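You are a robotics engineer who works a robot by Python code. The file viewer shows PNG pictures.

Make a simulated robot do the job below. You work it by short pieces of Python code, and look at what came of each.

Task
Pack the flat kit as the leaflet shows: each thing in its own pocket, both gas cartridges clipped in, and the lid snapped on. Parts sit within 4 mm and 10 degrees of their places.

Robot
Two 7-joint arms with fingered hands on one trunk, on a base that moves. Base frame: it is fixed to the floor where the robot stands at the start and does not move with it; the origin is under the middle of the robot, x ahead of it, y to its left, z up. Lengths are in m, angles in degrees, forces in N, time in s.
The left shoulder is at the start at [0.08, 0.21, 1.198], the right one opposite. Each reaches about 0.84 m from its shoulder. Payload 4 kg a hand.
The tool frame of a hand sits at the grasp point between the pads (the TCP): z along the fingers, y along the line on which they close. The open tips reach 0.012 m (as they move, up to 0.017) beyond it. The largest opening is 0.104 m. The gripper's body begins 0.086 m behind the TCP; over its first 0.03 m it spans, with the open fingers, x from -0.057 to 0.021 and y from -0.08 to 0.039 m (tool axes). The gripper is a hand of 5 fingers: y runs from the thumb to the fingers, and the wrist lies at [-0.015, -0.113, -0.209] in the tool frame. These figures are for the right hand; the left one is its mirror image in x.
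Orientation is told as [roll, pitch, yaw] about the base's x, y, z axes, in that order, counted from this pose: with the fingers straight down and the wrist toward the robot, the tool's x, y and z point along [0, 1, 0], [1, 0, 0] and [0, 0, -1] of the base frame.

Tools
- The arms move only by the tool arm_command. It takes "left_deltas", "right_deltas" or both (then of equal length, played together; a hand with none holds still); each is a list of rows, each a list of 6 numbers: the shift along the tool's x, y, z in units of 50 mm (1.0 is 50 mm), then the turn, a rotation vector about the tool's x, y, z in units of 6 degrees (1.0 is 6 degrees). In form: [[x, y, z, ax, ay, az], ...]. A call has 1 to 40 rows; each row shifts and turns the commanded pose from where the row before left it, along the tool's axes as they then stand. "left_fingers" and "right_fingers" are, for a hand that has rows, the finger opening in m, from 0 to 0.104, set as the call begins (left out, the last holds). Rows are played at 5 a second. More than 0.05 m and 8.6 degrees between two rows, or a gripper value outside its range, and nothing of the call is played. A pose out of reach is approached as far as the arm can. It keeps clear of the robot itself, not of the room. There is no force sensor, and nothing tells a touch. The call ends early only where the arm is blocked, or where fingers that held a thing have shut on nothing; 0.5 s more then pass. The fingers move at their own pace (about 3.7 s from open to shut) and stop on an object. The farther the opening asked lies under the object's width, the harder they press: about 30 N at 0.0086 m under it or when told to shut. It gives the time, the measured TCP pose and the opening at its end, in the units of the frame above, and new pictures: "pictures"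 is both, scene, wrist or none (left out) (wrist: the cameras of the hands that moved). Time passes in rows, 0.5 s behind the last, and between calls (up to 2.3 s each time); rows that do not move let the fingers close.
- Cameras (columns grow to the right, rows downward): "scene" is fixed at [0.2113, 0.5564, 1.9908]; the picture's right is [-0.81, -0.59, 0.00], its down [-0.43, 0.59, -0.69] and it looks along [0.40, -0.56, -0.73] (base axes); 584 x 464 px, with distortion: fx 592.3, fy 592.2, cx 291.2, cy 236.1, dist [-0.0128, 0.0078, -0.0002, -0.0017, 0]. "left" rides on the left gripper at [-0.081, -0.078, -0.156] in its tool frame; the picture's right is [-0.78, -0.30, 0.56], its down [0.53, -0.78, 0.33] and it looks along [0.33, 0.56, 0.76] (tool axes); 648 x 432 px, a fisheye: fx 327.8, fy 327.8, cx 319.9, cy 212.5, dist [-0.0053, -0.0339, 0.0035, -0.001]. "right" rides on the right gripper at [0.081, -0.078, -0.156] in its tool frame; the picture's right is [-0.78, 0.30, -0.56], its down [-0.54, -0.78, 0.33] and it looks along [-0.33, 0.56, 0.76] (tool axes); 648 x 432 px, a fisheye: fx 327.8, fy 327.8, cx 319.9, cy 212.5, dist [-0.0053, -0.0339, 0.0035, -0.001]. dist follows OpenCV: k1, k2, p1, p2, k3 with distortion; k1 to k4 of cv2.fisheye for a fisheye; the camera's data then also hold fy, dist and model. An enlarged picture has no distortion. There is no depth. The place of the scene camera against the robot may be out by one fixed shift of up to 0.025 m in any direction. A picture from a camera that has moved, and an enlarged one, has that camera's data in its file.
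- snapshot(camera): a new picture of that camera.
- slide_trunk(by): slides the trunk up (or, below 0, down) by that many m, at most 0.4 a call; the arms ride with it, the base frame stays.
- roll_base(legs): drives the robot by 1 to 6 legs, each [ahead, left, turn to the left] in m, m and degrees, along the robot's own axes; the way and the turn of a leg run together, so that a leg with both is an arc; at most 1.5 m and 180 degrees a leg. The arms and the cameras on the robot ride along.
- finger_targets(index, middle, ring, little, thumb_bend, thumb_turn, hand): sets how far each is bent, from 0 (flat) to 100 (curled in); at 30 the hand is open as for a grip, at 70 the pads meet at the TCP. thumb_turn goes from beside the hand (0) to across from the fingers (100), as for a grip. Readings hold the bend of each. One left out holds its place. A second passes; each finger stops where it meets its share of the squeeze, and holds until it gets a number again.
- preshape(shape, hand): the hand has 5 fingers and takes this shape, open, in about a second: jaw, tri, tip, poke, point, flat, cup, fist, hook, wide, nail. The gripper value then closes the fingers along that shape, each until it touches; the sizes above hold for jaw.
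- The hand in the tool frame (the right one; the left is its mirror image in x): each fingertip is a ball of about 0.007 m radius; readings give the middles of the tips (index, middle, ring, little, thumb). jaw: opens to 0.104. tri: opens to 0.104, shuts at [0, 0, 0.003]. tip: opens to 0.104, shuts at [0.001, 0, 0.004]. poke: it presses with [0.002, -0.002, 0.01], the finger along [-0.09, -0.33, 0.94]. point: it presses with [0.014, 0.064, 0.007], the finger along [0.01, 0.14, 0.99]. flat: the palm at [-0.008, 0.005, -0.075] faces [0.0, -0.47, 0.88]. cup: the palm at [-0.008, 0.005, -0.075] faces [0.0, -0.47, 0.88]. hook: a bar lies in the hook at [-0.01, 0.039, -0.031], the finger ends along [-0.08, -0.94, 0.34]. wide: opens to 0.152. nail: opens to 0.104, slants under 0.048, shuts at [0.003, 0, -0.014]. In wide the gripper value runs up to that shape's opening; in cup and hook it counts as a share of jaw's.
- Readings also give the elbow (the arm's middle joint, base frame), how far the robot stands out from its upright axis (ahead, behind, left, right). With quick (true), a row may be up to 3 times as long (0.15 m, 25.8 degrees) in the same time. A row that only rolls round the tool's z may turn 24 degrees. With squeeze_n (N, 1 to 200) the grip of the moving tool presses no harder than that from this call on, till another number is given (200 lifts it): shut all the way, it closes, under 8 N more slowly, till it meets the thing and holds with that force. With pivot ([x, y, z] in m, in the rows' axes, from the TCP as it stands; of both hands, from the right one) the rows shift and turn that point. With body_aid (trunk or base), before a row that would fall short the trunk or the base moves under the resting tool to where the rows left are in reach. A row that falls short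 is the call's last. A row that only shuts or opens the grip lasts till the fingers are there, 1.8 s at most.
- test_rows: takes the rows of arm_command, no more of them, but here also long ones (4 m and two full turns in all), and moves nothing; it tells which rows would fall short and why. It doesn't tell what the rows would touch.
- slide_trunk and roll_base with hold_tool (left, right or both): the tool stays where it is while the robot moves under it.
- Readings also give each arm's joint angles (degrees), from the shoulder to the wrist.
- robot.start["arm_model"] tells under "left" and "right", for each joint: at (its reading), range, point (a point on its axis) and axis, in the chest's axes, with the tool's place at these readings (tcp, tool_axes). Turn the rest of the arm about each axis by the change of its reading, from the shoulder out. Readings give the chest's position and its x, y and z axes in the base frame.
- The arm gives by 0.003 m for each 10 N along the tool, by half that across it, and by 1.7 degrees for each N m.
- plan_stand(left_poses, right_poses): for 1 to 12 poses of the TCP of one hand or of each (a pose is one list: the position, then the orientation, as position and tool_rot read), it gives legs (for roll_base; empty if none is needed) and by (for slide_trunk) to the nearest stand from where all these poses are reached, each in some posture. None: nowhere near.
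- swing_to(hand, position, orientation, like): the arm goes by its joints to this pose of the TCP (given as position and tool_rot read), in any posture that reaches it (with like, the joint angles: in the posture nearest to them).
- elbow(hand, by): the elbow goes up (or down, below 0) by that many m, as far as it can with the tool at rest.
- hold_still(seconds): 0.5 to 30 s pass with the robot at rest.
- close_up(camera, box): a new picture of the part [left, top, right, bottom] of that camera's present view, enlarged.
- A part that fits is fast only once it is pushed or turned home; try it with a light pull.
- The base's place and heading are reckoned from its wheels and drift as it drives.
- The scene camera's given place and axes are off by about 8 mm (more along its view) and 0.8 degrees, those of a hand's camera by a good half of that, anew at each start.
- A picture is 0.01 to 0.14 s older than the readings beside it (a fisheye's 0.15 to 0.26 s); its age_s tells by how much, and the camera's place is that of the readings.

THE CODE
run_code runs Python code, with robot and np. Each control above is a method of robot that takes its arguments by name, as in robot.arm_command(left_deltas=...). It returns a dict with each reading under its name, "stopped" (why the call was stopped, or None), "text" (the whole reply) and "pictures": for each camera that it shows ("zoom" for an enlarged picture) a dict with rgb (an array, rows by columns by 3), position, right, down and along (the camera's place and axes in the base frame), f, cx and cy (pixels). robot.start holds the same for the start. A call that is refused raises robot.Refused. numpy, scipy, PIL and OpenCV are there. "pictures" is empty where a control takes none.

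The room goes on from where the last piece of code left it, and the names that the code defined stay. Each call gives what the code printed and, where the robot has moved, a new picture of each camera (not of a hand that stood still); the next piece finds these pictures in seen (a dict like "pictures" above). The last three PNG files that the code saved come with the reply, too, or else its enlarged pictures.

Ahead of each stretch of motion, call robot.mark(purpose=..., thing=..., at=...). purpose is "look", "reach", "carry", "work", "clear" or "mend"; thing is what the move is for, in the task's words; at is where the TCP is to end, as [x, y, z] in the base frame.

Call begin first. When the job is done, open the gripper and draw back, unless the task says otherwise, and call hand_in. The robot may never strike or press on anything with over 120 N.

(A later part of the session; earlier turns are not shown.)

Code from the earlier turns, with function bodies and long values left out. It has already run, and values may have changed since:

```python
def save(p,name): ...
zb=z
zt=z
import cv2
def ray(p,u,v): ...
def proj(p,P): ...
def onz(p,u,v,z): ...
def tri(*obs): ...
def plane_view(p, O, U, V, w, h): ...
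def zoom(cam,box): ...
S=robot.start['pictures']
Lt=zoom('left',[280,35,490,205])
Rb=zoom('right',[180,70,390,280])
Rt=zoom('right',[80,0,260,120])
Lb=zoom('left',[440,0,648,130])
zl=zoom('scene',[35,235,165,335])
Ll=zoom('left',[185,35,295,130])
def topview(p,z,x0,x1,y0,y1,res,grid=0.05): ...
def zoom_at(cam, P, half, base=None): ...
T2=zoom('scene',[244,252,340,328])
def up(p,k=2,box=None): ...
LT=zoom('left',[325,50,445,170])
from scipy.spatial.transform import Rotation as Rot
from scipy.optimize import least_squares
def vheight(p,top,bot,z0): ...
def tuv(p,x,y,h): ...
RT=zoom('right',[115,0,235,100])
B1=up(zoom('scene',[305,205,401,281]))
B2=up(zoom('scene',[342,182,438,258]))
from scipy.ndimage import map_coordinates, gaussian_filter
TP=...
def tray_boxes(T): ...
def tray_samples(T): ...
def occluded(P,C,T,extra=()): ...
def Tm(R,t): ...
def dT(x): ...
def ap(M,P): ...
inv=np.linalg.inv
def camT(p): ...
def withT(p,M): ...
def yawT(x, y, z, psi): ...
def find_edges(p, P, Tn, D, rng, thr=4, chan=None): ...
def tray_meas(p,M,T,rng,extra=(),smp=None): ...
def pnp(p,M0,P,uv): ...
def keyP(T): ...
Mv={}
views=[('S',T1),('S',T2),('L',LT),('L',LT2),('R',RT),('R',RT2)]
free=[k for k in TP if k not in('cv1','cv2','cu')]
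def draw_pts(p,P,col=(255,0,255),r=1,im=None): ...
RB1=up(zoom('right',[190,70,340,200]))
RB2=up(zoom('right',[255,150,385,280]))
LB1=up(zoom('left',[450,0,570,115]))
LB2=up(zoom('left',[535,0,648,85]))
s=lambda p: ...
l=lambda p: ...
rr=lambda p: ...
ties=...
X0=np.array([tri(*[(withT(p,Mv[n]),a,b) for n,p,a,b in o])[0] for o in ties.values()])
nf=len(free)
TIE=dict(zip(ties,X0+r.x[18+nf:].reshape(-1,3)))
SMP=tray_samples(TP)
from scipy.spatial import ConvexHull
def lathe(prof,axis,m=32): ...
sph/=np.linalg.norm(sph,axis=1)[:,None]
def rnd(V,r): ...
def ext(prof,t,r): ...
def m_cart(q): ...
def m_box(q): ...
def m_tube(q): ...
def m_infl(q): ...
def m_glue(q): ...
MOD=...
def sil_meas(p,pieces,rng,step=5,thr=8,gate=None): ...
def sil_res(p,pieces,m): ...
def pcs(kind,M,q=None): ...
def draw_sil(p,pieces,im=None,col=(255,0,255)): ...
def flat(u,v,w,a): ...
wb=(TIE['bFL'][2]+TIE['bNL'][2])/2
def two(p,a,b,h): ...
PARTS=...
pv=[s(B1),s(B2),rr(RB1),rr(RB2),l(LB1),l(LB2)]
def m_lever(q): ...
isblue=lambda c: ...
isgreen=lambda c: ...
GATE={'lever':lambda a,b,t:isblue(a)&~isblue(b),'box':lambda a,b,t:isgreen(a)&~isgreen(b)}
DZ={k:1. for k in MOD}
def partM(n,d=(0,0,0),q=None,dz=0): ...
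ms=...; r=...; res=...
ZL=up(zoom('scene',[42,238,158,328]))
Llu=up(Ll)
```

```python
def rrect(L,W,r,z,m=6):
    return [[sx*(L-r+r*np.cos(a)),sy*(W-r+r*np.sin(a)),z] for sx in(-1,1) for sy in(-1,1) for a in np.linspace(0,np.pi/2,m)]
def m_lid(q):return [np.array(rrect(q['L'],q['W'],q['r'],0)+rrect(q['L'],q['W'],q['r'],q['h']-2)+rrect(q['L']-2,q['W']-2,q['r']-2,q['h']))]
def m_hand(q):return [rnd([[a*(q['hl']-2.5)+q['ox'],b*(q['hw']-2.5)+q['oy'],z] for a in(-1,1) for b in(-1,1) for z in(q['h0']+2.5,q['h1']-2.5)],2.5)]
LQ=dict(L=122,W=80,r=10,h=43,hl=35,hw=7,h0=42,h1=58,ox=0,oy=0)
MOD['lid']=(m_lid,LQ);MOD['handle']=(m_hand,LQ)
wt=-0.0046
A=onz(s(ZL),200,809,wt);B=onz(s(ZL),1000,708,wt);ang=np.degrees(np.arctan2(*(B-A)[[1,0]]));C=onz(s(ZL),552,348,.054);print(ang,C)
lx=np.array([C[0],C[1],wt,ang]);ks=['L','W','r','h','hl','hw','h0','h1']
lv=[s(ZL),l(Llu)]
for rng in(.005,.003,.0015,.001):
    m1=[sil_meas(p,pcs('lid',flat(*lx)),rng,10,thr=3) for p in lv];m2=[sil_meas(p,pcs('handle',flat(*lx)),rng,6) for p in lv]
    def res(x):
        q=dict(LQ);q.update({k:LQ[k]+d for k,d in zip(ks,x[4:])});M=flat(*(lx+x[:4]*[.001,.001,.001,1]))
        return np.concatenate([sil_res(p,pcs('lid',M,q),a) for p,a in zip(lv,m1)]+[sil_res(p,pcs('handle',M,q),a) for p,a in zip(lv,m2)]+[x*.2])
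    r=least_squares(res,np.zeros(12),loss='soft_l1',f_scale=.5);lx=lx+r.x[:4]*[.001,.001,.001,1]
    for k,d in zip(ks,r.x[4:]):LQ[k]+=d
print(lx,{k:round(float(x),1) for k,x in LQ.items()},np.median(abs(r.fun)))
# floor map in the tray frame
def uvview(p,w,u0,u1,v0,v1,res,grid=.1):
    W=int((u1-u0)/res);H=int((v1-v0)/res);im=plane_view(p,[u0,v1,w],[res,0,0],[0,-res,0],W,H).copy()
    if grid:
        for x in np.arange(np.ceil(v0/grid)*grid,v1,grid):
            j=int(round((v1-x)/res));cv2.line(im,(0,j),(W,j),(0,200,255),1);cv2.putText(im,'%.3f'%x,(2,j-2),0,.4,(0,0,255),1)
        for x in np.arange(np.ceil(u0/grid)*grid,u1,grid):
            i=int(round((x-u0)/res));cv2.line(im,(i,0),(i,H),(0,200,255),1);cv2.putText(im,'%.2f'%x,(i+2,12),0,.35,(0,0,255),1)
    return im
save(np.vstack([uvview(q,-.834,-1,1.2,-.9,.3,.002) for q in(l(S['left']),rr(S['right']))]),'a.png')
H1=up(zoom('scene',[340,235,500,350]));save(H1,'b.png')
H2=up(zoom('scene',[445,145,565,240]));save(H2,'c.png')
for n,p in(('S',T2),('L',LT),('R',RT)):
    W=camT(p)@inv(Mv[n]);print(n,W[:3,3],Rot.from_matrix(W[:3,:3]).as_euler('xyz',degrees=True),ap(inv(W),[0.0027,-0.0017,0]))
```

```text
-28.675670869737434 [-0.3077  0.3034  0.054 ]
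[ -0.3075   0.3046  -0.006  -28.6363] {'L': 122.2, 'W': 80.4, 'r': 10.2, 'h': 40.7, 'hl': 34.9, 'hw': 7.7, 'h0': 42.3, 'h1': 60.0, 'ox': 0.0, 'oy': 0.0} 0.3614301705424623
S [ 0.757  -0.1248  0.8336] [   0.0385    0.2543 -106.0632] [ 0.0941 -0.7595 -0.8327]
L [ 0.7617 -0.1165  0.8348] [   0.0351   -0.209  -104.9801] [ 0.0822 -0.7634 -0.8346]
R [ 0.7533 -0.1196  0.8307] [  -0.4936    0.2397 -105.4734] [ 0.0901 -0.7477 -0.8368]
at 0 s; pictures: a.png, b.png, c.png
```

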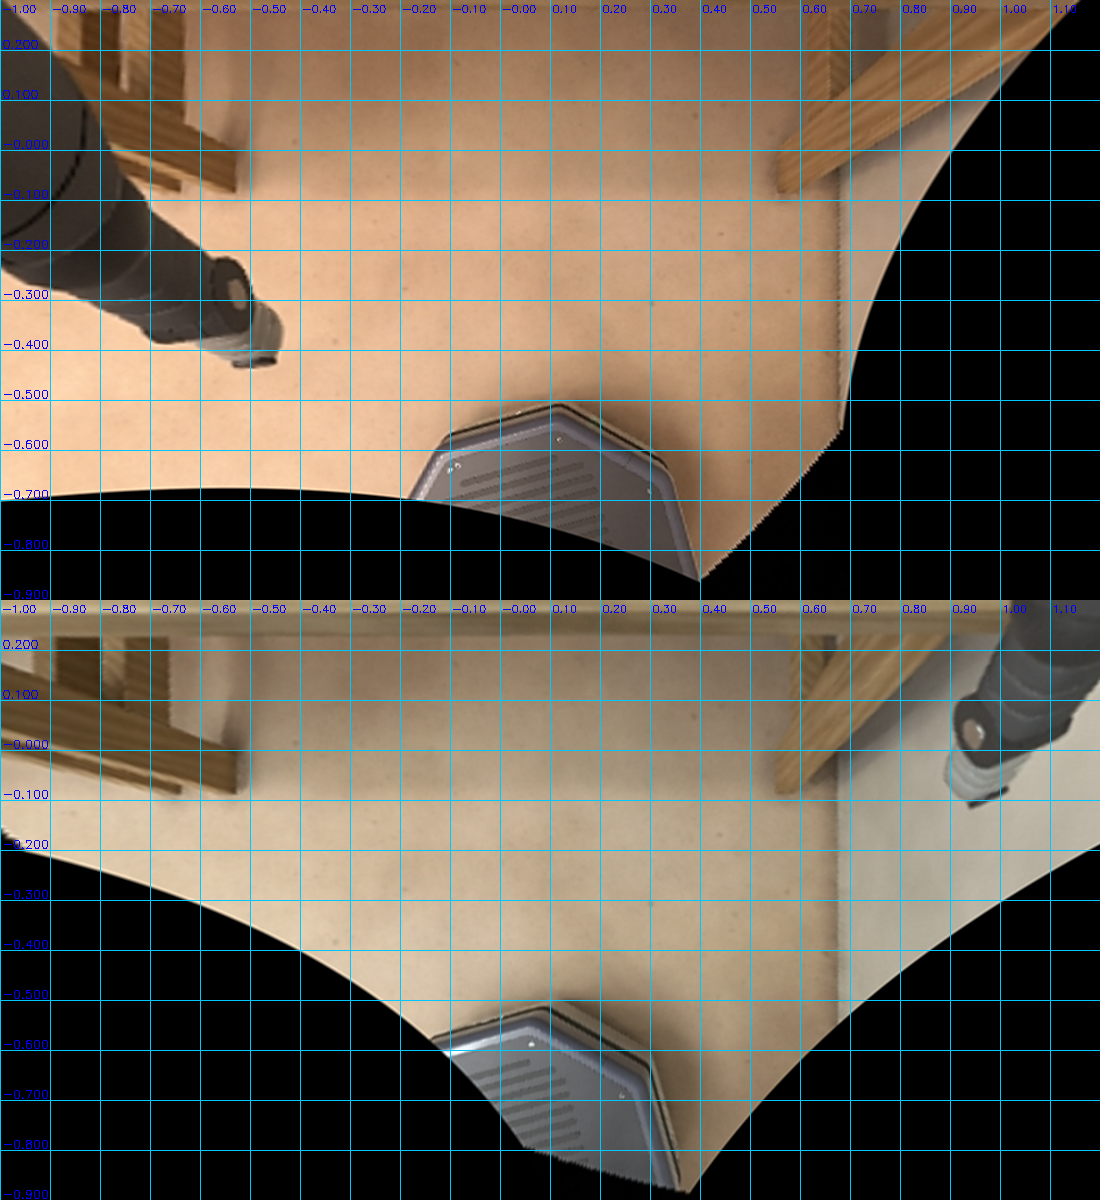

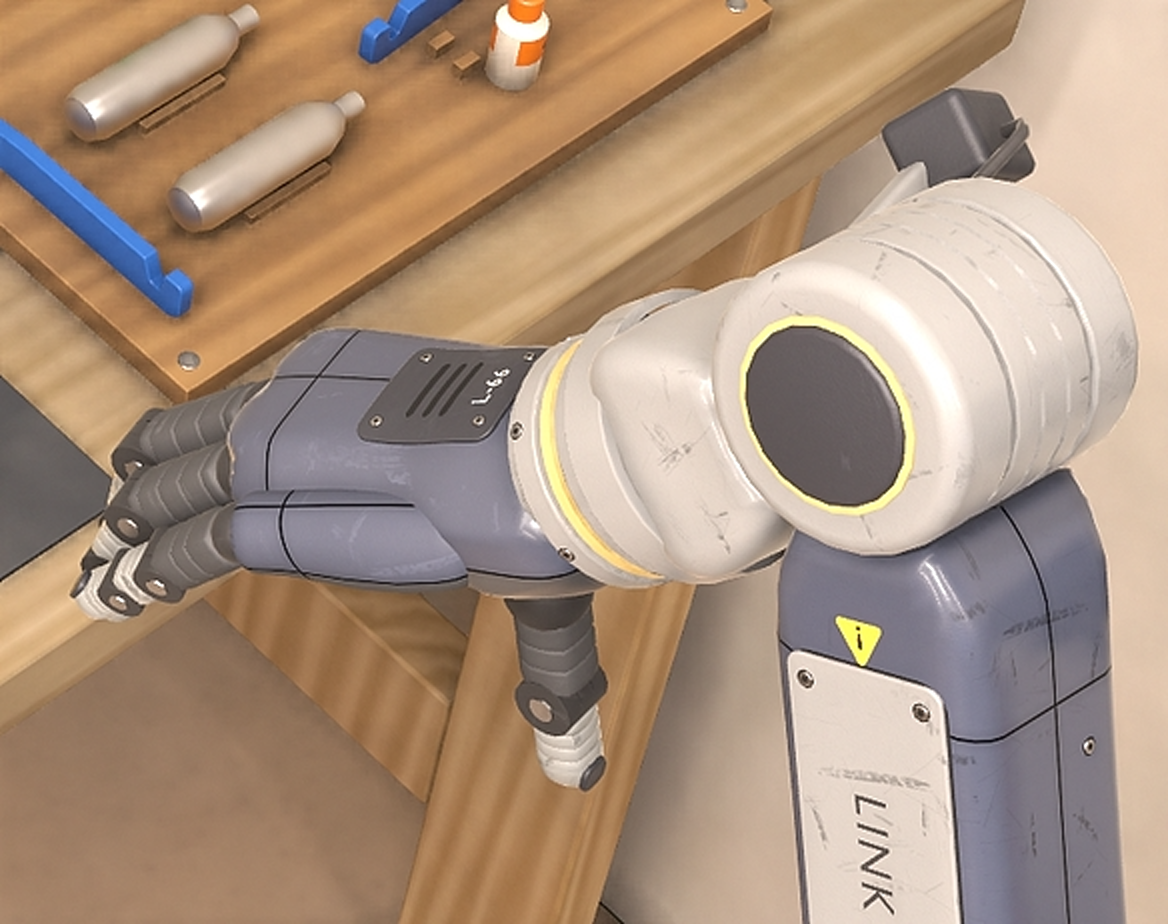

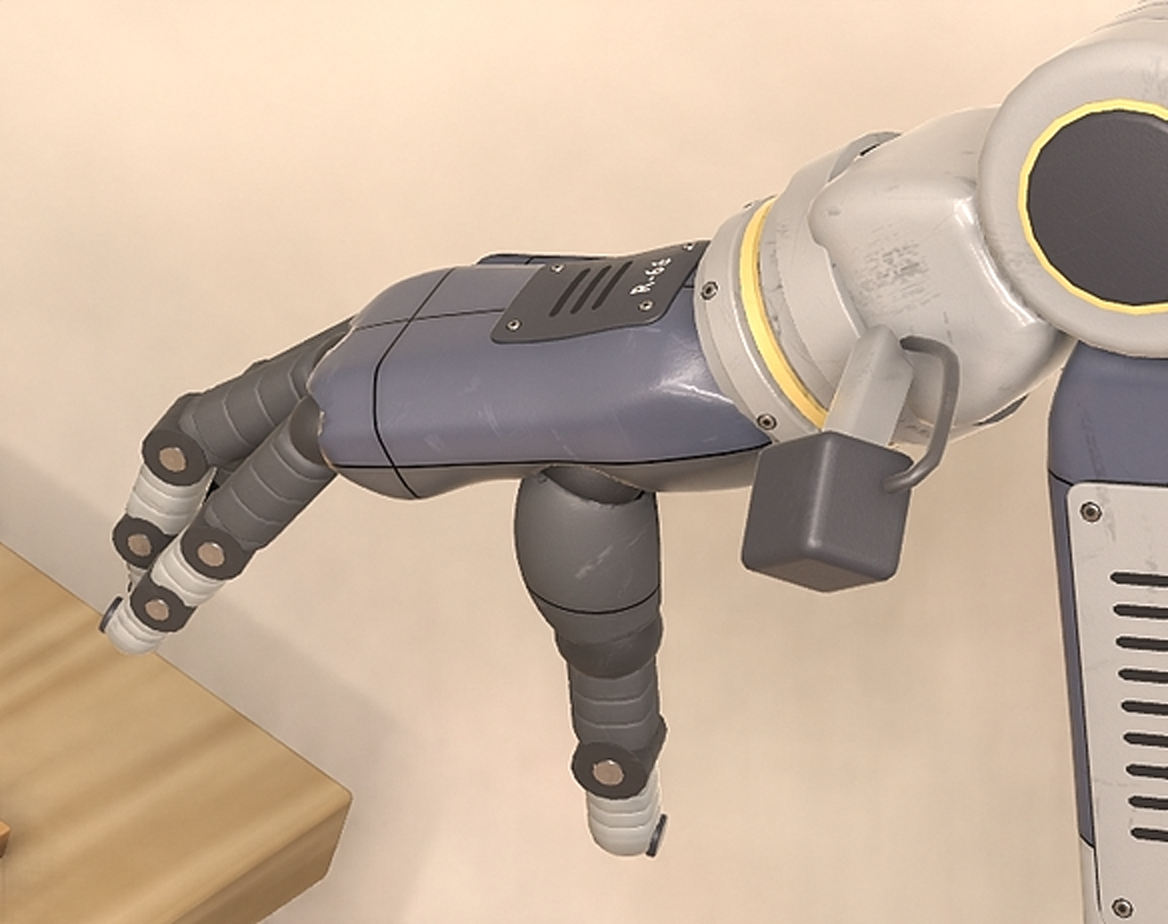

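```python
R0=np.array([[0,1,0],[1,0,0],[0,0,-1.]]).T
def rd2T(r,h):return Tm(Rot.from_euler('xyz',r[h+'_tool_rot'],degrees=True).as_matrix()@R0,r[h+'_position'])
def T2pose(M):return [*M[:3,3].tolist(),*Rot.from_matrix(M[:3,:3]@R0.T).as_euler('xyz',degrees=True).tolist()]
TW=yawT(0.7575,-0.118,0.833,-15.3)
RD=np.diag([-1.,1,-1])
def tp(u,v,w,yaw=0,tilt=0,side=0):
    # tool pose in the tray frame, mm/deg. tilt>0: fingers swing ahead (wrist comes back and down)
    return Tm(Rot.from_euler('z',yaw,degrees=True).as_matrix()@Rot.from_euler('y',side,degrees=True).as_matrix()@Rot.from_euler('x',tilt,degrees=True).as_matrix()@RD,np.array([u,v,w])/1000)
AM=robot.start['arm_model']
def fk(h,q,pts=False):
    m=AM[h];M=np.eye(4);P=[]
    for a,p,qi,q0 in zip(m['axis'],m['point'],q,m['at']):
        P.append(ap(M,p));R=Rot.from_rotvec(np.array(a)/np.linalg.norm(a)*np.radians(qi-q0)).as_matrix();M=M@Tm(R,np.array(p)-R@p)
    E=M@Tm(np.array(m['tool_axes']).T,m['tcp'])
    return (E,np.array(P)) if pts else E
def ik(h,G,q0=None):
    m=AM[h];lo,hi=np.array(m['range']).T;q0=np.clip(m['at'] if q0 is None else q0,lo+1,hi-1)
    def f(q):
        E=fk(h,q);return np.concatenate([(E[:3,3]-G[:3,3])*1000,Rot.from_matrix(E[:3,:3]@G[:3,:3].T).as_rotvec()*300,((q-(lo+hi)/2)/((hi-lo)/2))**4*.5,(q-q0)*.002])
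    r=least_squares(f,q0,bounds=(lo,hi),max_nfev=60);return r.x,np.linalg.norm(r.fun[:6]),np.minimum(r.x-lo,hi-r.x).min()
RP=[tp(303,-40,23),tp(234,-16,23,90),tp(410,-58,110),tp(444,51,40),tp(-74,-41,22),tp(-74,29,100),tp(18,50,20,0,10)]
LP=[tp(-307,305,52,-28.6),tp(-307,305,130,-28.6),tp(0,0,66),tp(0,0,130)]
for ub,vb,hd,zc in[(0,-.45,0,1.197),(0,-.42,0,1.27),(0,-.40,0,1.3),(0.0,-.43,-8,1.27),(-.03,-.42,-12,1.27),(0.02,-.45,-10,1.22)]:
    C=Tm(Rot.from_euler('z',90+hd,degrees=True).as_matrix(),[ub,vb,zc-.833]);print(ub,vb,hd,zc)
    for h,PP in(('right',RP),('left',LP)):
        print('  ',[(round(e,1),round(mg),round(q[3]),round(q[5])) for q,e,mg in[[x if i==0 else float(x) for i,x in enumerate(ik(h,inv(C)@G))] for G in PP]])
print(robot.plan_stand(left_poses=[T2pose(TW@G) for G in LP],right_poses=[T2pose(TW@G) for G in RP])['text'])
print(robot.plan_stand(right_poses=[T2pose(TW@G) for G in RP])['text'])
print('edge',onz(l(Lt),300,520,wt),onz(l(Lt),648,425,wt))
```

```text
0 -0.45 0 1.197
   [(0.0, 29, 117, -86), (0.0, 11, 84, -104), (0.0, 16, 113, -99), (0.0, 33, 85, -82), (0.0, 17, 97, -98), (0.0, 19, 90, -96), (0.0, 37, 98, -78)]
   [(13.6, 0, 2, -55), (6.9, 0, 2, -62), (0.0, 22, 104, -93), (0.0, 18, 107, -97)]
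0 -0.42 0 1.27
   [(0.0, 35, 112, -72), (0.0, 15, 83, -100), (0.0, 19, 112, -96), (0.0, 40, 84, -75), (0.0, 29, 92, -86), (0.0, 21, 91, -94), (0.0, 49, 94, -66)]
   [(4.4, 0, 2, -51), (0.0, 16, 18, -65), (0.0, 32, 103, -83), (0.0, 22, 109, -93)]
0 -0.4 0 1.3
   [(0.0, 37, 110, -67), (0.0, 16, 83, -99), (0.0, 22, 112, -93), (0.0, 43, 83, -72), (0.0, 32, 90, -83), (0.0, 23, 91, -92), (0.0, 55, 92, -59)]
   [(0.0, 6, 8, -52), (0.0, 25, 27, -68), (0.0, 36, 102, -79), (0.0, 24, 109, -91)]
0.0 -0.43 -8 1.27
   [(0.0, 40, 107, -71), (0.0, 20, 75, -95), (0.0, 25, 108, -90), (0.0, 45, 77, -70), (0.0, 31, 86, -84), (0.0, 25, 82, -90), (0.0, 49, 86, -66)]
   [(0.0, 12, 14, -58), (0.0, 26, 28, -71), (0.0, 31, 107, -84), (0.0, 21, 113, -94)]
-0.03 -0.42 -12 1.27
   [(0.0, 43, 104, -72), (0.0, 17, 71, -98), (0.0, 26, 103, -89), (0.0, 45, 72, -70), (0.0, 32, 89, -83), (0.0, 26, 86, -89), (0.0, 51, 88, -64)]
   [(0.0, 31, 33, -66), (0.0, 38, 43, -77), (0.0, 29, 108, -86), (0.0, 19, 114, -96)]
0.02 -0.45 -10 1.22
   [(0.0, 36, 110, -79), (0.0, 18, 75, -97), (0.0, 23, 110, -92), (0.0, 41, 80, -74), (0.0, 25, 83, -90), (0.0, 24, 76, -91), (0.0, 42, 85, -73)]
   [(0.0, 3, 5, -59), (0.0, 16, 18, -71), (0.0, 25, 113, -90), (0.0, 16, 117, -99)]
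legs: [[0.6, 0.0, 0.0]]
by: 0.1
legs: [[0.15, 0.0, 0.0], [0.0, 0.0, 15.0]]
by: 0.0
edge [ 0.0304 -0.1227 -0.0046] [ 0.1962 -0.1442 -0.0046]
at 0 s; pictures: scene
```

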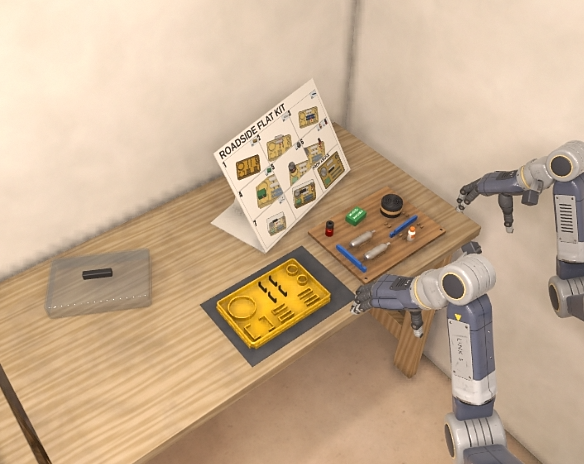

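```python
LOG=[]
def show(r,hs=('right',)):
    print('t',r['time_s'],'stopped',r['stopped'])
    for h in hs:
        M=inv(TW)@rd2T(r,h);e=Rot.from_matrix(M[:3,:3]@RD).as_euler('xyz',degrees=True)
        print(h,'uvw',np.round(M[:3,3]*1000,1),'tilt,side,yaw',np.round(e,2),'w',r[h+'_width'],r[h+'_shape'],'bend',r[h+'_bend'],'q',r[h+'_joint angles'])
        print('   tips',(np.array(r[h+'_fingertips'])*1000).round(1).tolist())
robot.mark(purpose='reach',thing='gas cartridge',at=ap(TW,[.303,.015,.023]).tolist())
r=robot.slide_trunk(by=0.08);print(r['stopped'])
r=robot.roll_base(legs=[[0.344,0.109,-27.2]]);print(r['text']);last=r
show(r,('left','right'))
```

```text
None
time_s: 4.5
left_position: [0.7212, -0.2437, 1.1452]
left_tool_rot: [0.0, 0.2, -26.3]
left_width: 0.1038
left_shape: jaw
left_bend: [30.0, 30.0, 30.0, 30.0, 30.0, 97.0]
left_fingertips: [[-0.0055, 0.0576, 0.0031], [0.0118, 0.0589, 0.004], [0.028, 0.06, -0.0002], [0.0437, 0.057, -0.0187], [-0.0001, -0.0581, 0.0023]]
left_joint angles: [-53.6, 55.4, 9.0, 94.2, -37.4, -115.3, 20.0]
left_elbow: [0.5522, -0.0554, 1.0912]
right_position: [0.5294, -0.5599, 1.1365]
right_tool_rot: [0.0, 0.2, -26.3]
right_width: 0.1034
right_shape: jaw
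right_bend: [30.0, 30.0, 30.0, 30.0, 30.0, 97.0]
right_fingertips: [[0.0066, 0.0577, 0.003], [-0.011, 0.0591, 0.0035], [-0.0279, 0.0584, -0.0004], [-0.0438, 0.0573, -0.0186], [-0.0005, -0.0597, 0.002]]
right_joint angles: [62.5, 52.0, -17.7, 103.2, 45.8, -115.4, -13.5]
right_elbow: [0.3316, -0.4263, 1.0759]
trunk travel left (down, up): [-0.653, 0.187]
robot x, y, heading: [0.3516, 0.0274, -26.3]
stands out: [0.526, 0.27, 0.298, 0.509]
chest position: [0.3562, 0.0211, 1.2788]
chest axes: [[0.896, -0.444, -0.0029], [0.444, 0.896, 0.0017], [0.0019, -0.0028, 1.0]]
t 4.5 stopped None
left uvw [130.8  -1.8 312.2] tilt,side,yaw [ -0.2   0.  -11. ] w 0.1038 jaw bend [30.0, 30.0, 30.0, 30.0, 30.0, 97.0] q [-53.6, 55.4, 9.0, 94.2, -37.4, -115.3, 20.0]
   tips [[-5.5, 57.6, 3.1], [11.8, 58.9, 4.0], [28.0, 60.0, -0.2], [43.7, 57.0, -18.7], [-0.1, -58.1, 2.3]]
right uvw [ 486.4 -103.4  303.5] tilt,side,yaw [ -0.2   0.  -11. ] w 0.1034 jaw bend [30.0, 30.0, 30.0, 30.0, 30.0, 97.0] q [62.5, 52.0, -17.7, 103.2, 45.8, -115.4, -13.5]
   tips [[6.6, 57.7, 3.0], [-11.0, 59.1, 3.5], [-27.9, 58.4, -0.4], [-43.8, 57.3, -18.6], [-0.5, -59.7, 2.0]]
at 4 s; pictures: scene, right, left
```

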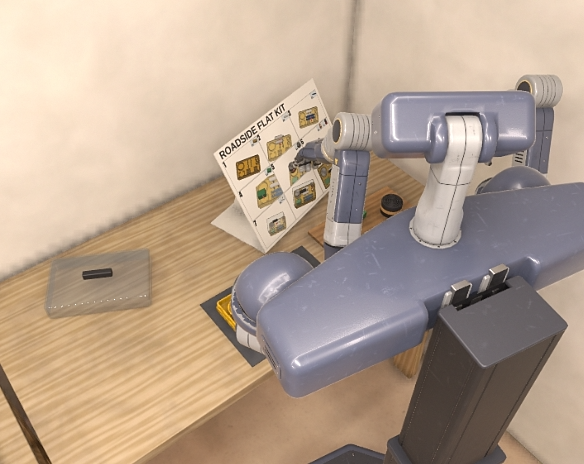

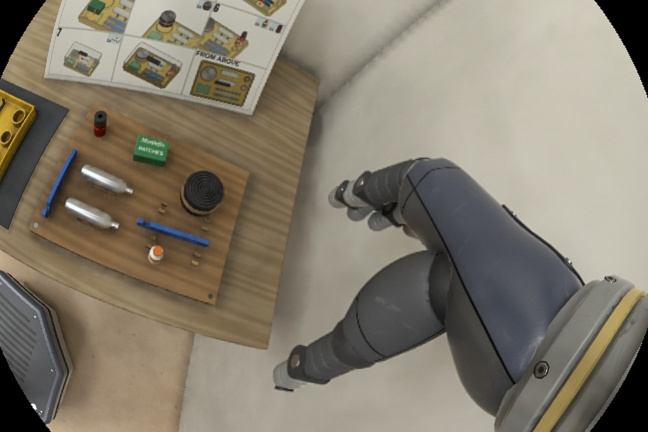

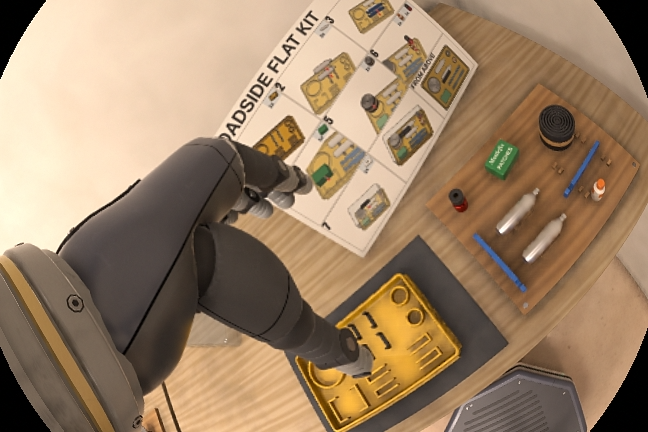

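```python
OBJ={n:[PARTS[n][0],partM(n)] for n in PARTS}
ONBOARD=set(PARTS)
def snap(cam):return robot.snapshot(camera=cam)['pictures'][cam]
def zoom_pts(cam,raw,M,P,pad=6,minh=30):
    uv=proj(withT(raw,M),P);H,W=raw['rgb'].shape[:2]
    lo=np.clip(uv.min(0)-pad,0,[W,H]);hi=np.clip(uv.max(0)+pad,0,[W,H])
    if (hi-lo).min()<10:return None
    c=(lo+hi)/2;h=np.maximum((hi-lo)/2,minh);c=np.clip(c,h,[W,H]-h)
    return zoom(cam,[*(c-h),*(c+h)])
def boxpts(u0,u1,v0,v1,w0=0,w1=15):return np.array([[a,b,c] for a in(u0,(u0+u1)/2,u1) for b in(v0,v1) for c in(w0,w1)])/1000
def aabb(n):
    V=np.concatenate(pcs(*OBJ[n]))*1000;lo=V.min(0)-1;hi=V.max(0)+1;return('o',lo[0],hi[0],lo[1],hi[1],lo[2],hi[2])
PLACED=set()
def fit_cam(zs,M,rngs=(.002,.001,.0006,.0005),parts=None,tray=True,verbose=True,mask=None):
    parts=[n for n in ONBOARD] if parts is None else parts
    ex=[aabb(n) for n in PLACED]
    for rng in rngs:
        ms=[]
        for z in zs:
            q=withT(z,M);H,W=z['rgb'].shape[:2]
            if tray:
                m=tray_meas(z,M,TP,min(rng,.0015),ex,SMP)
                if mask is not None and len(m[0]):
                    k=~mask(q,SMP[0][m[0]]/1000);m=tuple(a[k] for a in m)
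                if len(m[0])>8:ms.append((z,None,m))
            for n in parts:
                pc=pcs(*OBJ[n]);V=np.concatenate(pc)
                if ((V-M[:3,3])@M[:3,2]).min()<.03:continue
                uv=proj(q,V)
                if ((uv>0)&(uv<[W,H])).all(1).mean()<.3:continue
                m=sil_meas(q,pc,rng,6,gate=GATE.get(OBJ[n][0]))
                if OBJ[n][0]=='cart':m=(*m[:3],m[3]*.4)
                if len(m[0])>5:ms.append((z,pc,m))
        def res(x):
            o=[];Mx=M@dT(x)
            for z,pc,m in ms:
                q=withT(z,Mx)
                o.append(((proj(q,SMP[0][m[0]]/1000)-m[1])*m[2]).sum(1)*m[3] if pc is None else sil_res(q,pc,m))
            return np.concatenate(o)
        r=least_squares(res,np.zeros(6),loss='soft_l1',f_scale=.3,x_scale=.001,max_nfev=30);M=M@dT(r.x)
    cov=inv(r.jac.T@r.jac)*.25
    if verbose:print('cam fit n',len(r.fun),'tray',sum(len(m[0]) for z,pc,m in ms if pc is None),'med',round(float(np.median(abs(r.fun))),2),'pos',M[:3,3]*1000,'sd',(np.sqrt(np.diag(cov))*1000).round(2))
    return M
rawR,rawL=seen['right'],seen['left']
tubeT=ap(OBJ['tube'][1],[0,0,.04])
MR,e=pnp(rawR,inv(TW)@camT(rawR),np.array([TIE['screwL'],TIE['screwR'],TIE['glue'],TIE['infl'],tubeT,TIE['matFR']]),np.array([(35,225),(210,296),(158,251),(101,115),(204,187),(68,109)],float));print(e)
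ML,e=pnp(rawL,inv(TW)@camT(rawL),np.array([TIE['screwL'],TIE['screwR'],TIE['glue'],TIE['infl'],tubeT,TIE['matFR'],*keyP(TP)[-2:]]),np.array([(525,305),(635,164),(601,184),(454,194),(558,122),(419,235),(398,295),(415,315)],float));print(e)
zsR=[zoom_pts('right',rawR,MR,P) for P in(boxpts(220,380,-80,110,5,45),boxpts(360,490,-80,90,5,45),boxpts(40,125,-80,80))]
zsL=[zoom_pts('left',rawL,ML,P) for P in(boxpts(220,380,-80,110,5,45),boxpts(360,490,-80,90,5,45),boxpts(0,125,-80,80),boxpts(-125,0,-80,80))]
MR=fit_cam(zsR,MR);ML=fit_cam(zsL,ML)
for raw,M in((rawR,MR),(rawL,ML)):
    W=camT(raw)@inv(M);print(W[:3,3],Rot.from_matrix(W[:3,:3]).as_euler('xyz',degrees=True))
def overlay(z,M,k=2,names=None,extra=()):
    q=withT(up(z,k),M);im=q['rgb'].copy()
    m=tray_meas(z,M,TP,.0006,[aabb(n) for n in PLACED],SMP);im=draw_pts(q,SMP[0][m[0]]/1000,r=1.5,im=im)
    for n in(OBJ if names is None else names):im=draw_sil(q,pcs(*OBJ[n]),im)
    for pc in extra:im=draw_sil(q,pc,im,(0,255,255))
    return im
save(overlay(zsR[0],MR),'a.png');save(overlay(zsL[2],ML),'b.png')
X0={h:inv(rd2T(last,h))@camT(p) for h,p in(('right',rawR),('left',rawL))};print(X0['right']);print(inv(rd2T(robot.start,'right'))@camT(S['right']))
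```

```text
0.6786840454500811
0.8647802249763871
cam fit n 887 tray 137 med 0.15 pos [ 392.7953 -169.7256  461.6096] sd [0.14 0.25 0.15 0.46 0.37 0.27]
cam fit n 884 tray 206 med 0.24 pos [ 197.1508 -106.0999  466.9952] sd [0.38 0.33 0.26 0.69 0.95 0.27]
[ 0.7573 -0.1132  0.8318] [  -0.4319    0.373  -104.6369]
[ 0.7625 -0.1167  0.8345] [  -0.5091   -0.1735 -104.3824]
[[-0.7772 -0.5337 -0.3335  0.0802]
 [ 0.2959 -0.7776  0.5547 -0.077 ]
 [-0.5554  0.3324  0.7623 -0.1553]
 [ 0.      0.      0.      1.    ]]
[[-0.7752 -0.5355 -0.3351  0.0805]
 [ 0.2972 -0.7773  0.5545 -0.078 ]
 [-0.5574  0.3303  0.7617 -0.1542]
 [ 0.      0.      0.      1.    ]]
at 4 s; pictures: a.png, b.png
```

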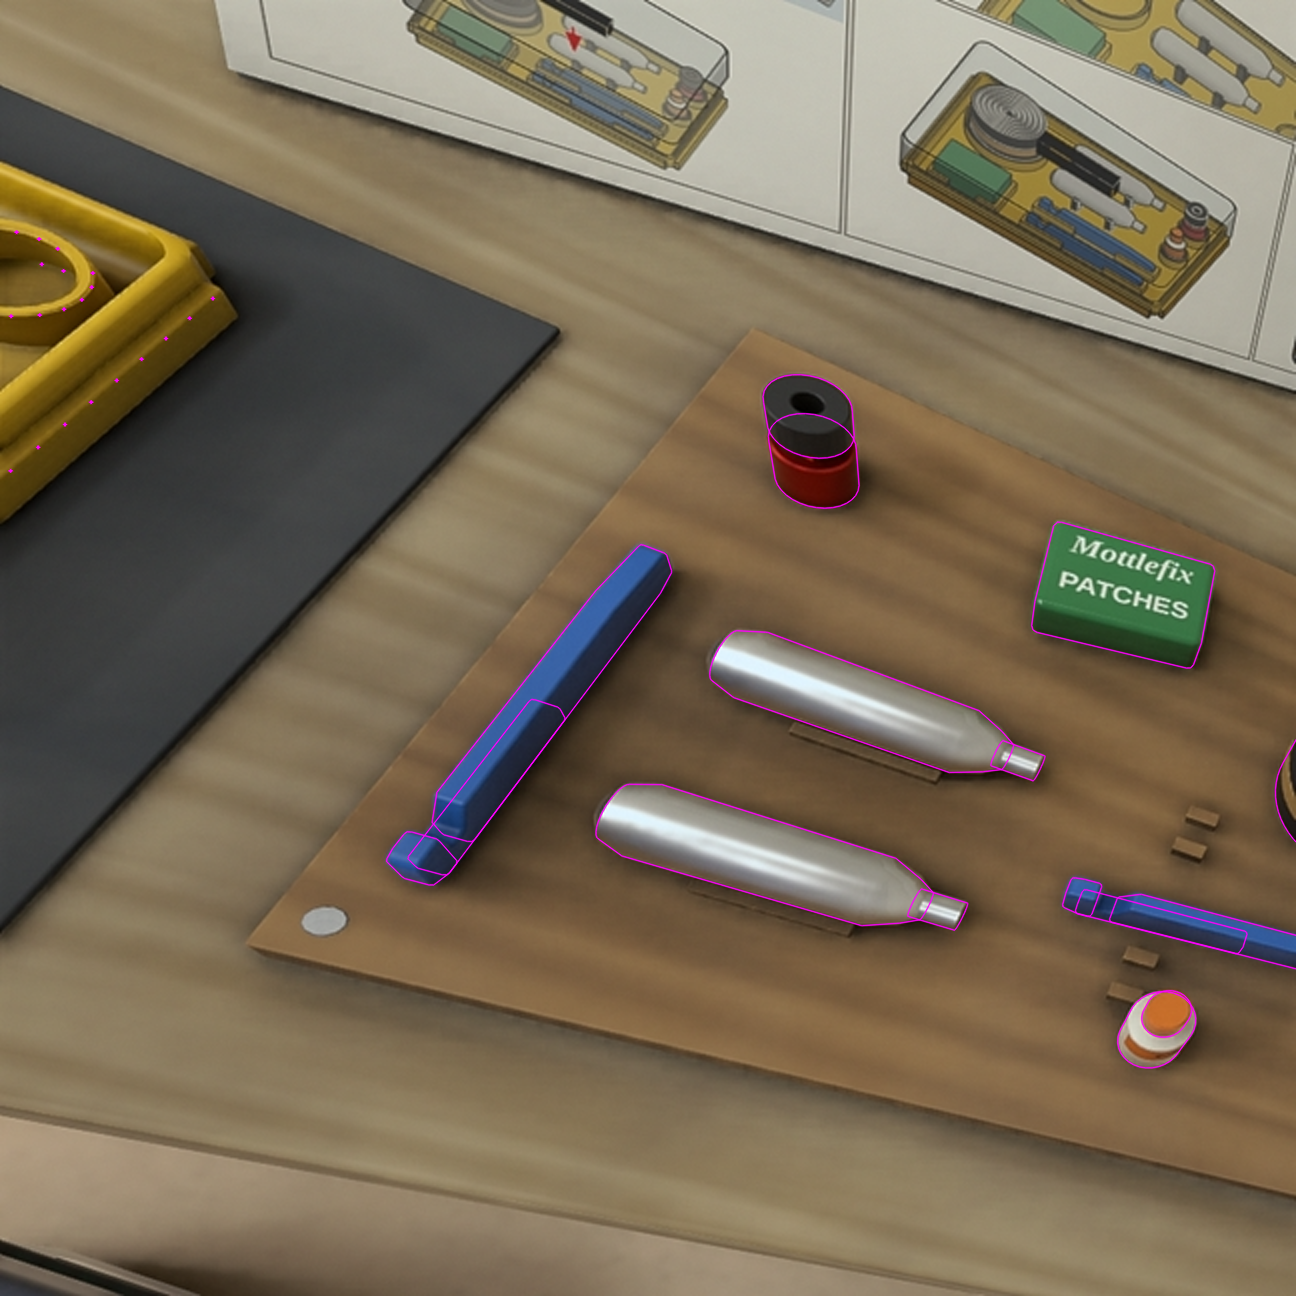

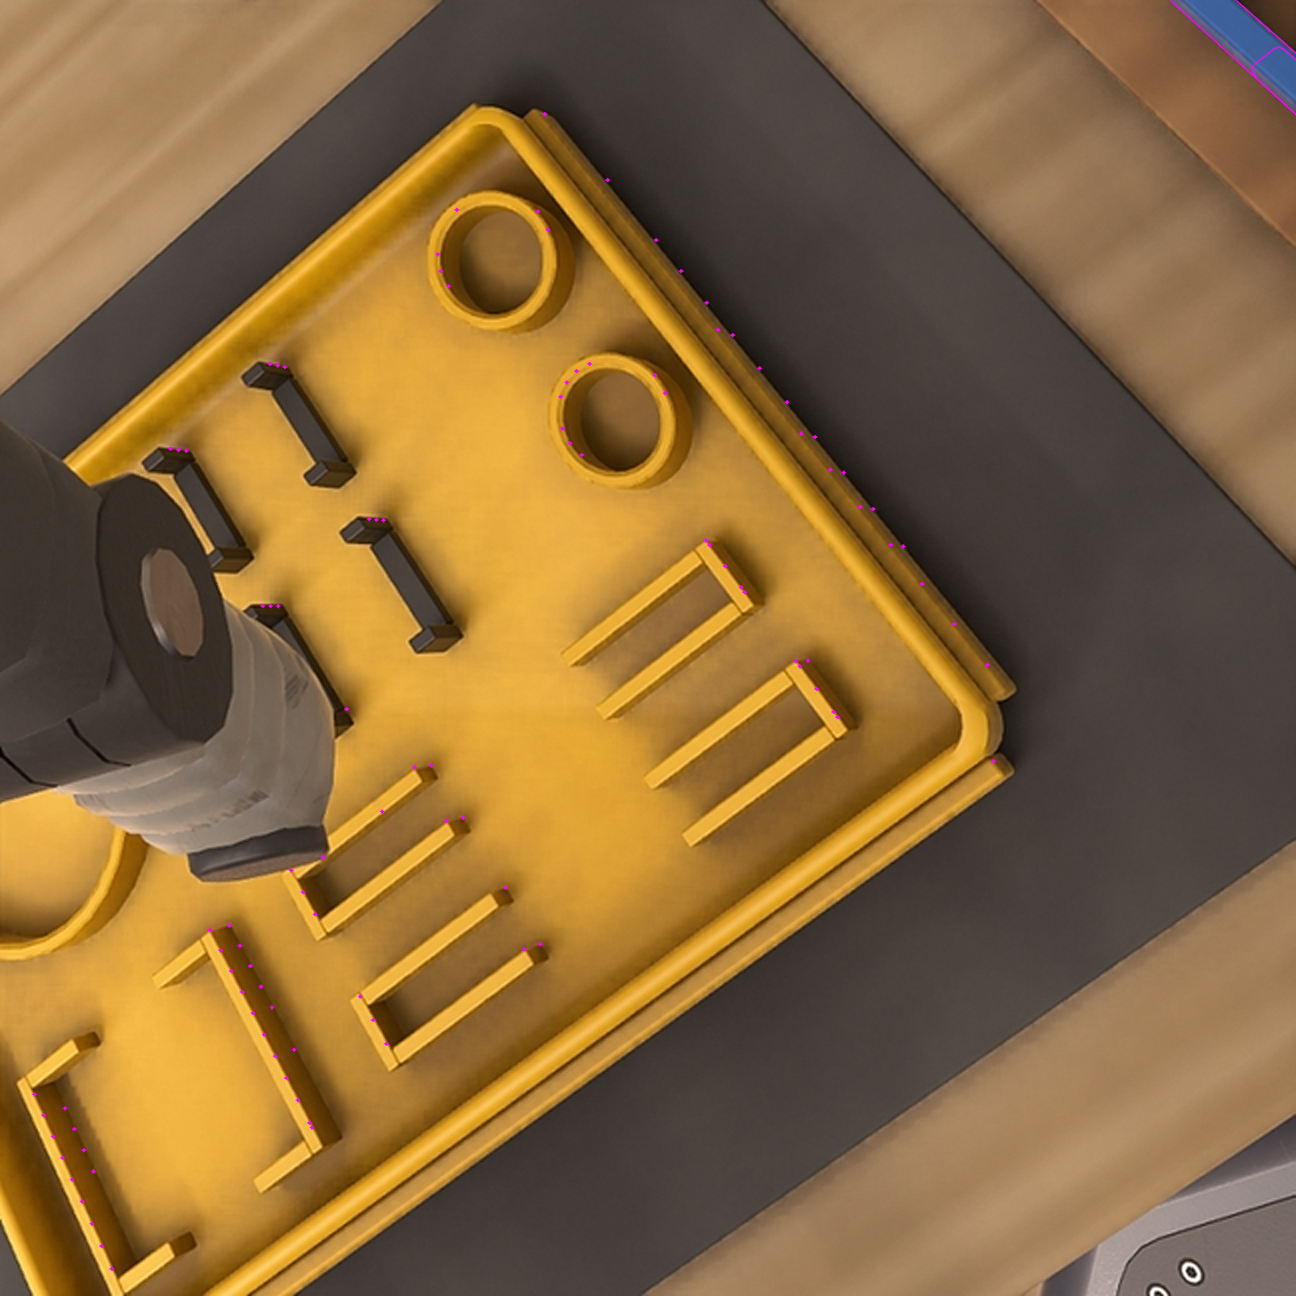

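```python
def tray_meas(p,M,T,rng,extra=(),smp=None):
    P,Tn,N,D,K=smp if smp is not None else tray_samples(T);q=withT(p,M);C=M[:3,3]*1000
    d=C-P;d/=np.linalg.norm(d,axis=1)[:,None];front=(d*N).sum(1)>0.12
    D=np.where((K==0)[:,None],N,D)
    vis=(front|(K==0))&~occluded(P+N*0.05*(K!=3)[:,None]+np.array([0,0,.05]),C,T,extra)&(-d@M[:3,2]>.1)
    tg,n,st,ok=find_edges(q,P/1000,Tn,D,rng)
    b=np.clip(np.round(tg+n*2).astype(int),0,[p['rgb'].shape[1]-1,p['rgb'].shape[0]-1]);c=p['rgb'][b[:,1],b[:,0]].astype(float)
    yel=(c[:,0]>80)&(c[:,2]<0.5*c[:,0])
    ok&=vis&yel&((K!=3)|(st>18))&(front|(st>6))
    i=np.where(ok)[0];w=np.where(K[i]==1,0.4,1.0)*np.minimum(1,st[i]/12)
    return i,tg[i],n[i],w
ML=fit_cam(zsL,ML,(.0012,.001,.0006),parts=[])
def dn(p):
    q=dict(p);q['rgb']=cv2.resize(p['rgb'],None,fx=.5,fy=.5,interpolation=cv2.INTER_AREA);q['f']=p['f']/2;q['cx']=(p['cx']+.5)/2-.5;q['cy']=(p['cy']+.5)/2-.5;return q
CAM={'S':Mv['S'],'L':Mv['L'],'R':Mv['R'],'L2':ML,'R2':MR}
tv=views+[('L2',zsL[2]),('L2',zsL[3]),('R2',zsR[2])]
bv=[('S',dn(B1)),('S',dn(B2)),('R',dn(RB1)),('R',dn(RB2)),('L',dn(LB1)),('L',dn(LB2)),('L2',zsL[0]),('L2',zsL[1]),('R2',zsR[0]),('R2',zsR[1])]
cn=list(CAM);on=list(OBJ);shp=[('lever','t'),('lever','L'),('lever','h'),('box','L'),('box','W'),('box','h'),('tube','r'),('tube','h'),('infl','h'),('glue','h')]
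for it,rng in enumerate((.002,.001,.0006)):
    m1=[tray_meas(p,CAM[n],TP,min(rng,.0008),(),SMP) for n,p in tv]
    m2={(i,o):sil_meas(withT(p,CAM[n]),pcs(*OBJ[o]),rng,5,gate=GATE.get(OBJ[o][0])) for i,(n,p) in enumerate(bv) for o in on}
    m2={k:m for k,m in m2.items() if len(m[0])>5}
    def unpack(x):
        C={n:dT(x[6*j:6*j+6]*.001)@CAM[n] for j,n in enumerate(cn)};x=x[30:]
        T=dict(TP);T.update({k:TP[k]+d for k,d in zip(free,x)});x=x[nf:]
        Ob={o:OBJ[o][1]@flat(*(x[4*j:4*j+3]*.001),x[4*j+3]) for j,o in enumerate(on)};x=x[4*len(on):]
        Q={k:dict(MOD[k][1]) for k in MOD}
        for (k,a),d in zip(shp,x):Q[k][a]+=d
        return C,T,Ob,Q
    def res(x):
        C,T,Ob,Q=unpack(x);P=tray_samples(T)[0]/1000
        o=[((proj(withT(p,C[n]),P[i])-tg)*nn).sum(1)*w for (n,p),(i,tg,nn,w) in zip(tv,m1)]
        pc={k:pcs(OBJ[k][0],Ob[k],Q[OBJ[k][0]]) for k in on}
        o+=[sil_res(withT(bv[i][1],C[bv[i][0]]),pc[k],m)*(.4 if k[0]=='c' else 1) for (i,k),m in m2.items()]
        zz=np.array([Ob[k][2,3] for k in on if k[0]!='c'])*1000
        return np.concatenate(o+[x[30:]*.3,(zz-zz.mean())*3])
    r=least_squares(res,np.zeros(30+nf+4*len(on)+len(shp)),loss='soft_l1',f_scale=.4,max_nfev=7)
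    CAM,TP,Ob,Q=unpack(r.x);SMP=tray_samples(TP)
    for k in on:OBJ[k][1]=Ob[k]
    for k,a in shp:MOD[k][1][a]=Q[k][a]
    print(np.median(abs(r.fun)),np.sqrt(np.mean(r.fun**2)))
print({k:round(float(x),2) for k,x in TP.items()})
def desc(M):return np.round(M[:3,3]*1000,2),np.round(Rot.from_matrix(M[:3,:3]).as_euler('xyz',degrees=True),2)
for k in on:print(k,*desc(OBJ[k][1]))
print([(k,a,round(float(MOD[k][1][a]),2)) for k,a in shp])
MR,ML=CAM['R2'],CAM['L2']
for raw,M in((rawR,MR),(rawL,ML),(RT,CAM['R']),(LT,CAM['L'])):print(*desc(camT(raw)@inv(M)))
save(overlay(zsL[2],ML),'b.png')
save(uvview(withT(zsL[2],ML),.015,-.01,.13,-.09,.09,.00015,.01),'a.png')
```

```text
cam fit n 552 tray 552 med 0.32 pos [194.6715 -92.3404 471.1896] sd [0.83 0.77 0.53 1.8  1.72 0.64]
0.19216244708451313 0.5486040824004649
0.18919662403651638 0.4068689587614467
0.18859164617246316 0.3798890651152321
{'lu': 34.92, 'lv1': -26.74, 'lv2': -52.66, 'lL': 58.64, 'lW': 7.09, 'lg': 20.05, 'wt': 2.83, 'lh': 8.8, 'bu': -74.0, 'bv': -41.0, 'bL': 29.59, 'bW': 21.69, 'bg': 12.04, 'cu': 18.0, 'cd': 15.91, 'cv1': 50.3, 'cv2': 10.3, 'cw': 2.86, 'co': 14.16, 'ci': 11.57, 'ch': 15.12, 'Fu': 93.66, 'Fv': 49.12, 'Fr': 14.51, 'Nu': 93.65, 'Nv': 8.29, 'Nr': 13.0, 'Bu': -73.72, 'Bv': 29.35, 'Br': 33.71, 'rh': 12.44, 'eU': 121.89, 'eV': 79.95, 'eu': 111.71, 'ev': 69.91, 'e0': -2.57, 'e1': 7.99}
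cF [303.96  14.77  16.04] [0. 0. 0.]
cN [304.08 -40.14  16.21] [0.   0.   0.07]
lA [234.34 -16.3    5.55] [ 0.    0.   90.33]
lB [424.37 -18.15   5.63] [0.   0.   4.03]
box [346.1   87.96   5.73] [ 0.    0.   12.16]
tube [444.44  50.93   5.74] [0.   0.   0.05]
infl [251.57  88.91   5.4 ] [0.   0.   0.22]
glue [410.16 -58.17   5.91] [0.   0.   0.89]
[('lever', 't', 3.35), ('lever', 'L', 54.57), ('lever', 'h', 17.69), ('box', 'L', 25.65), ('box', 'W', 17.55), ('box', 'h', 21.21), ('tube', 'r', 29.56), ('tube', 'h', 40.14), ('infl', 'h', 41.83), ('glue', 'h', 42.01)]
[ 757.28 -113.07  831.6 ] [  -0.41    0.35 -104.63]
[ 761.11 -116.13  834.88] [   0.99    0.1  -104.36]
[ 753.39 -119.55  830.56] [  -0.44    0.23 -105.48]
[ 761.85 -116.47  834.58] [   0.08   -0.17 -104.98]
at 4 s; pictures: b.png, a.png
```

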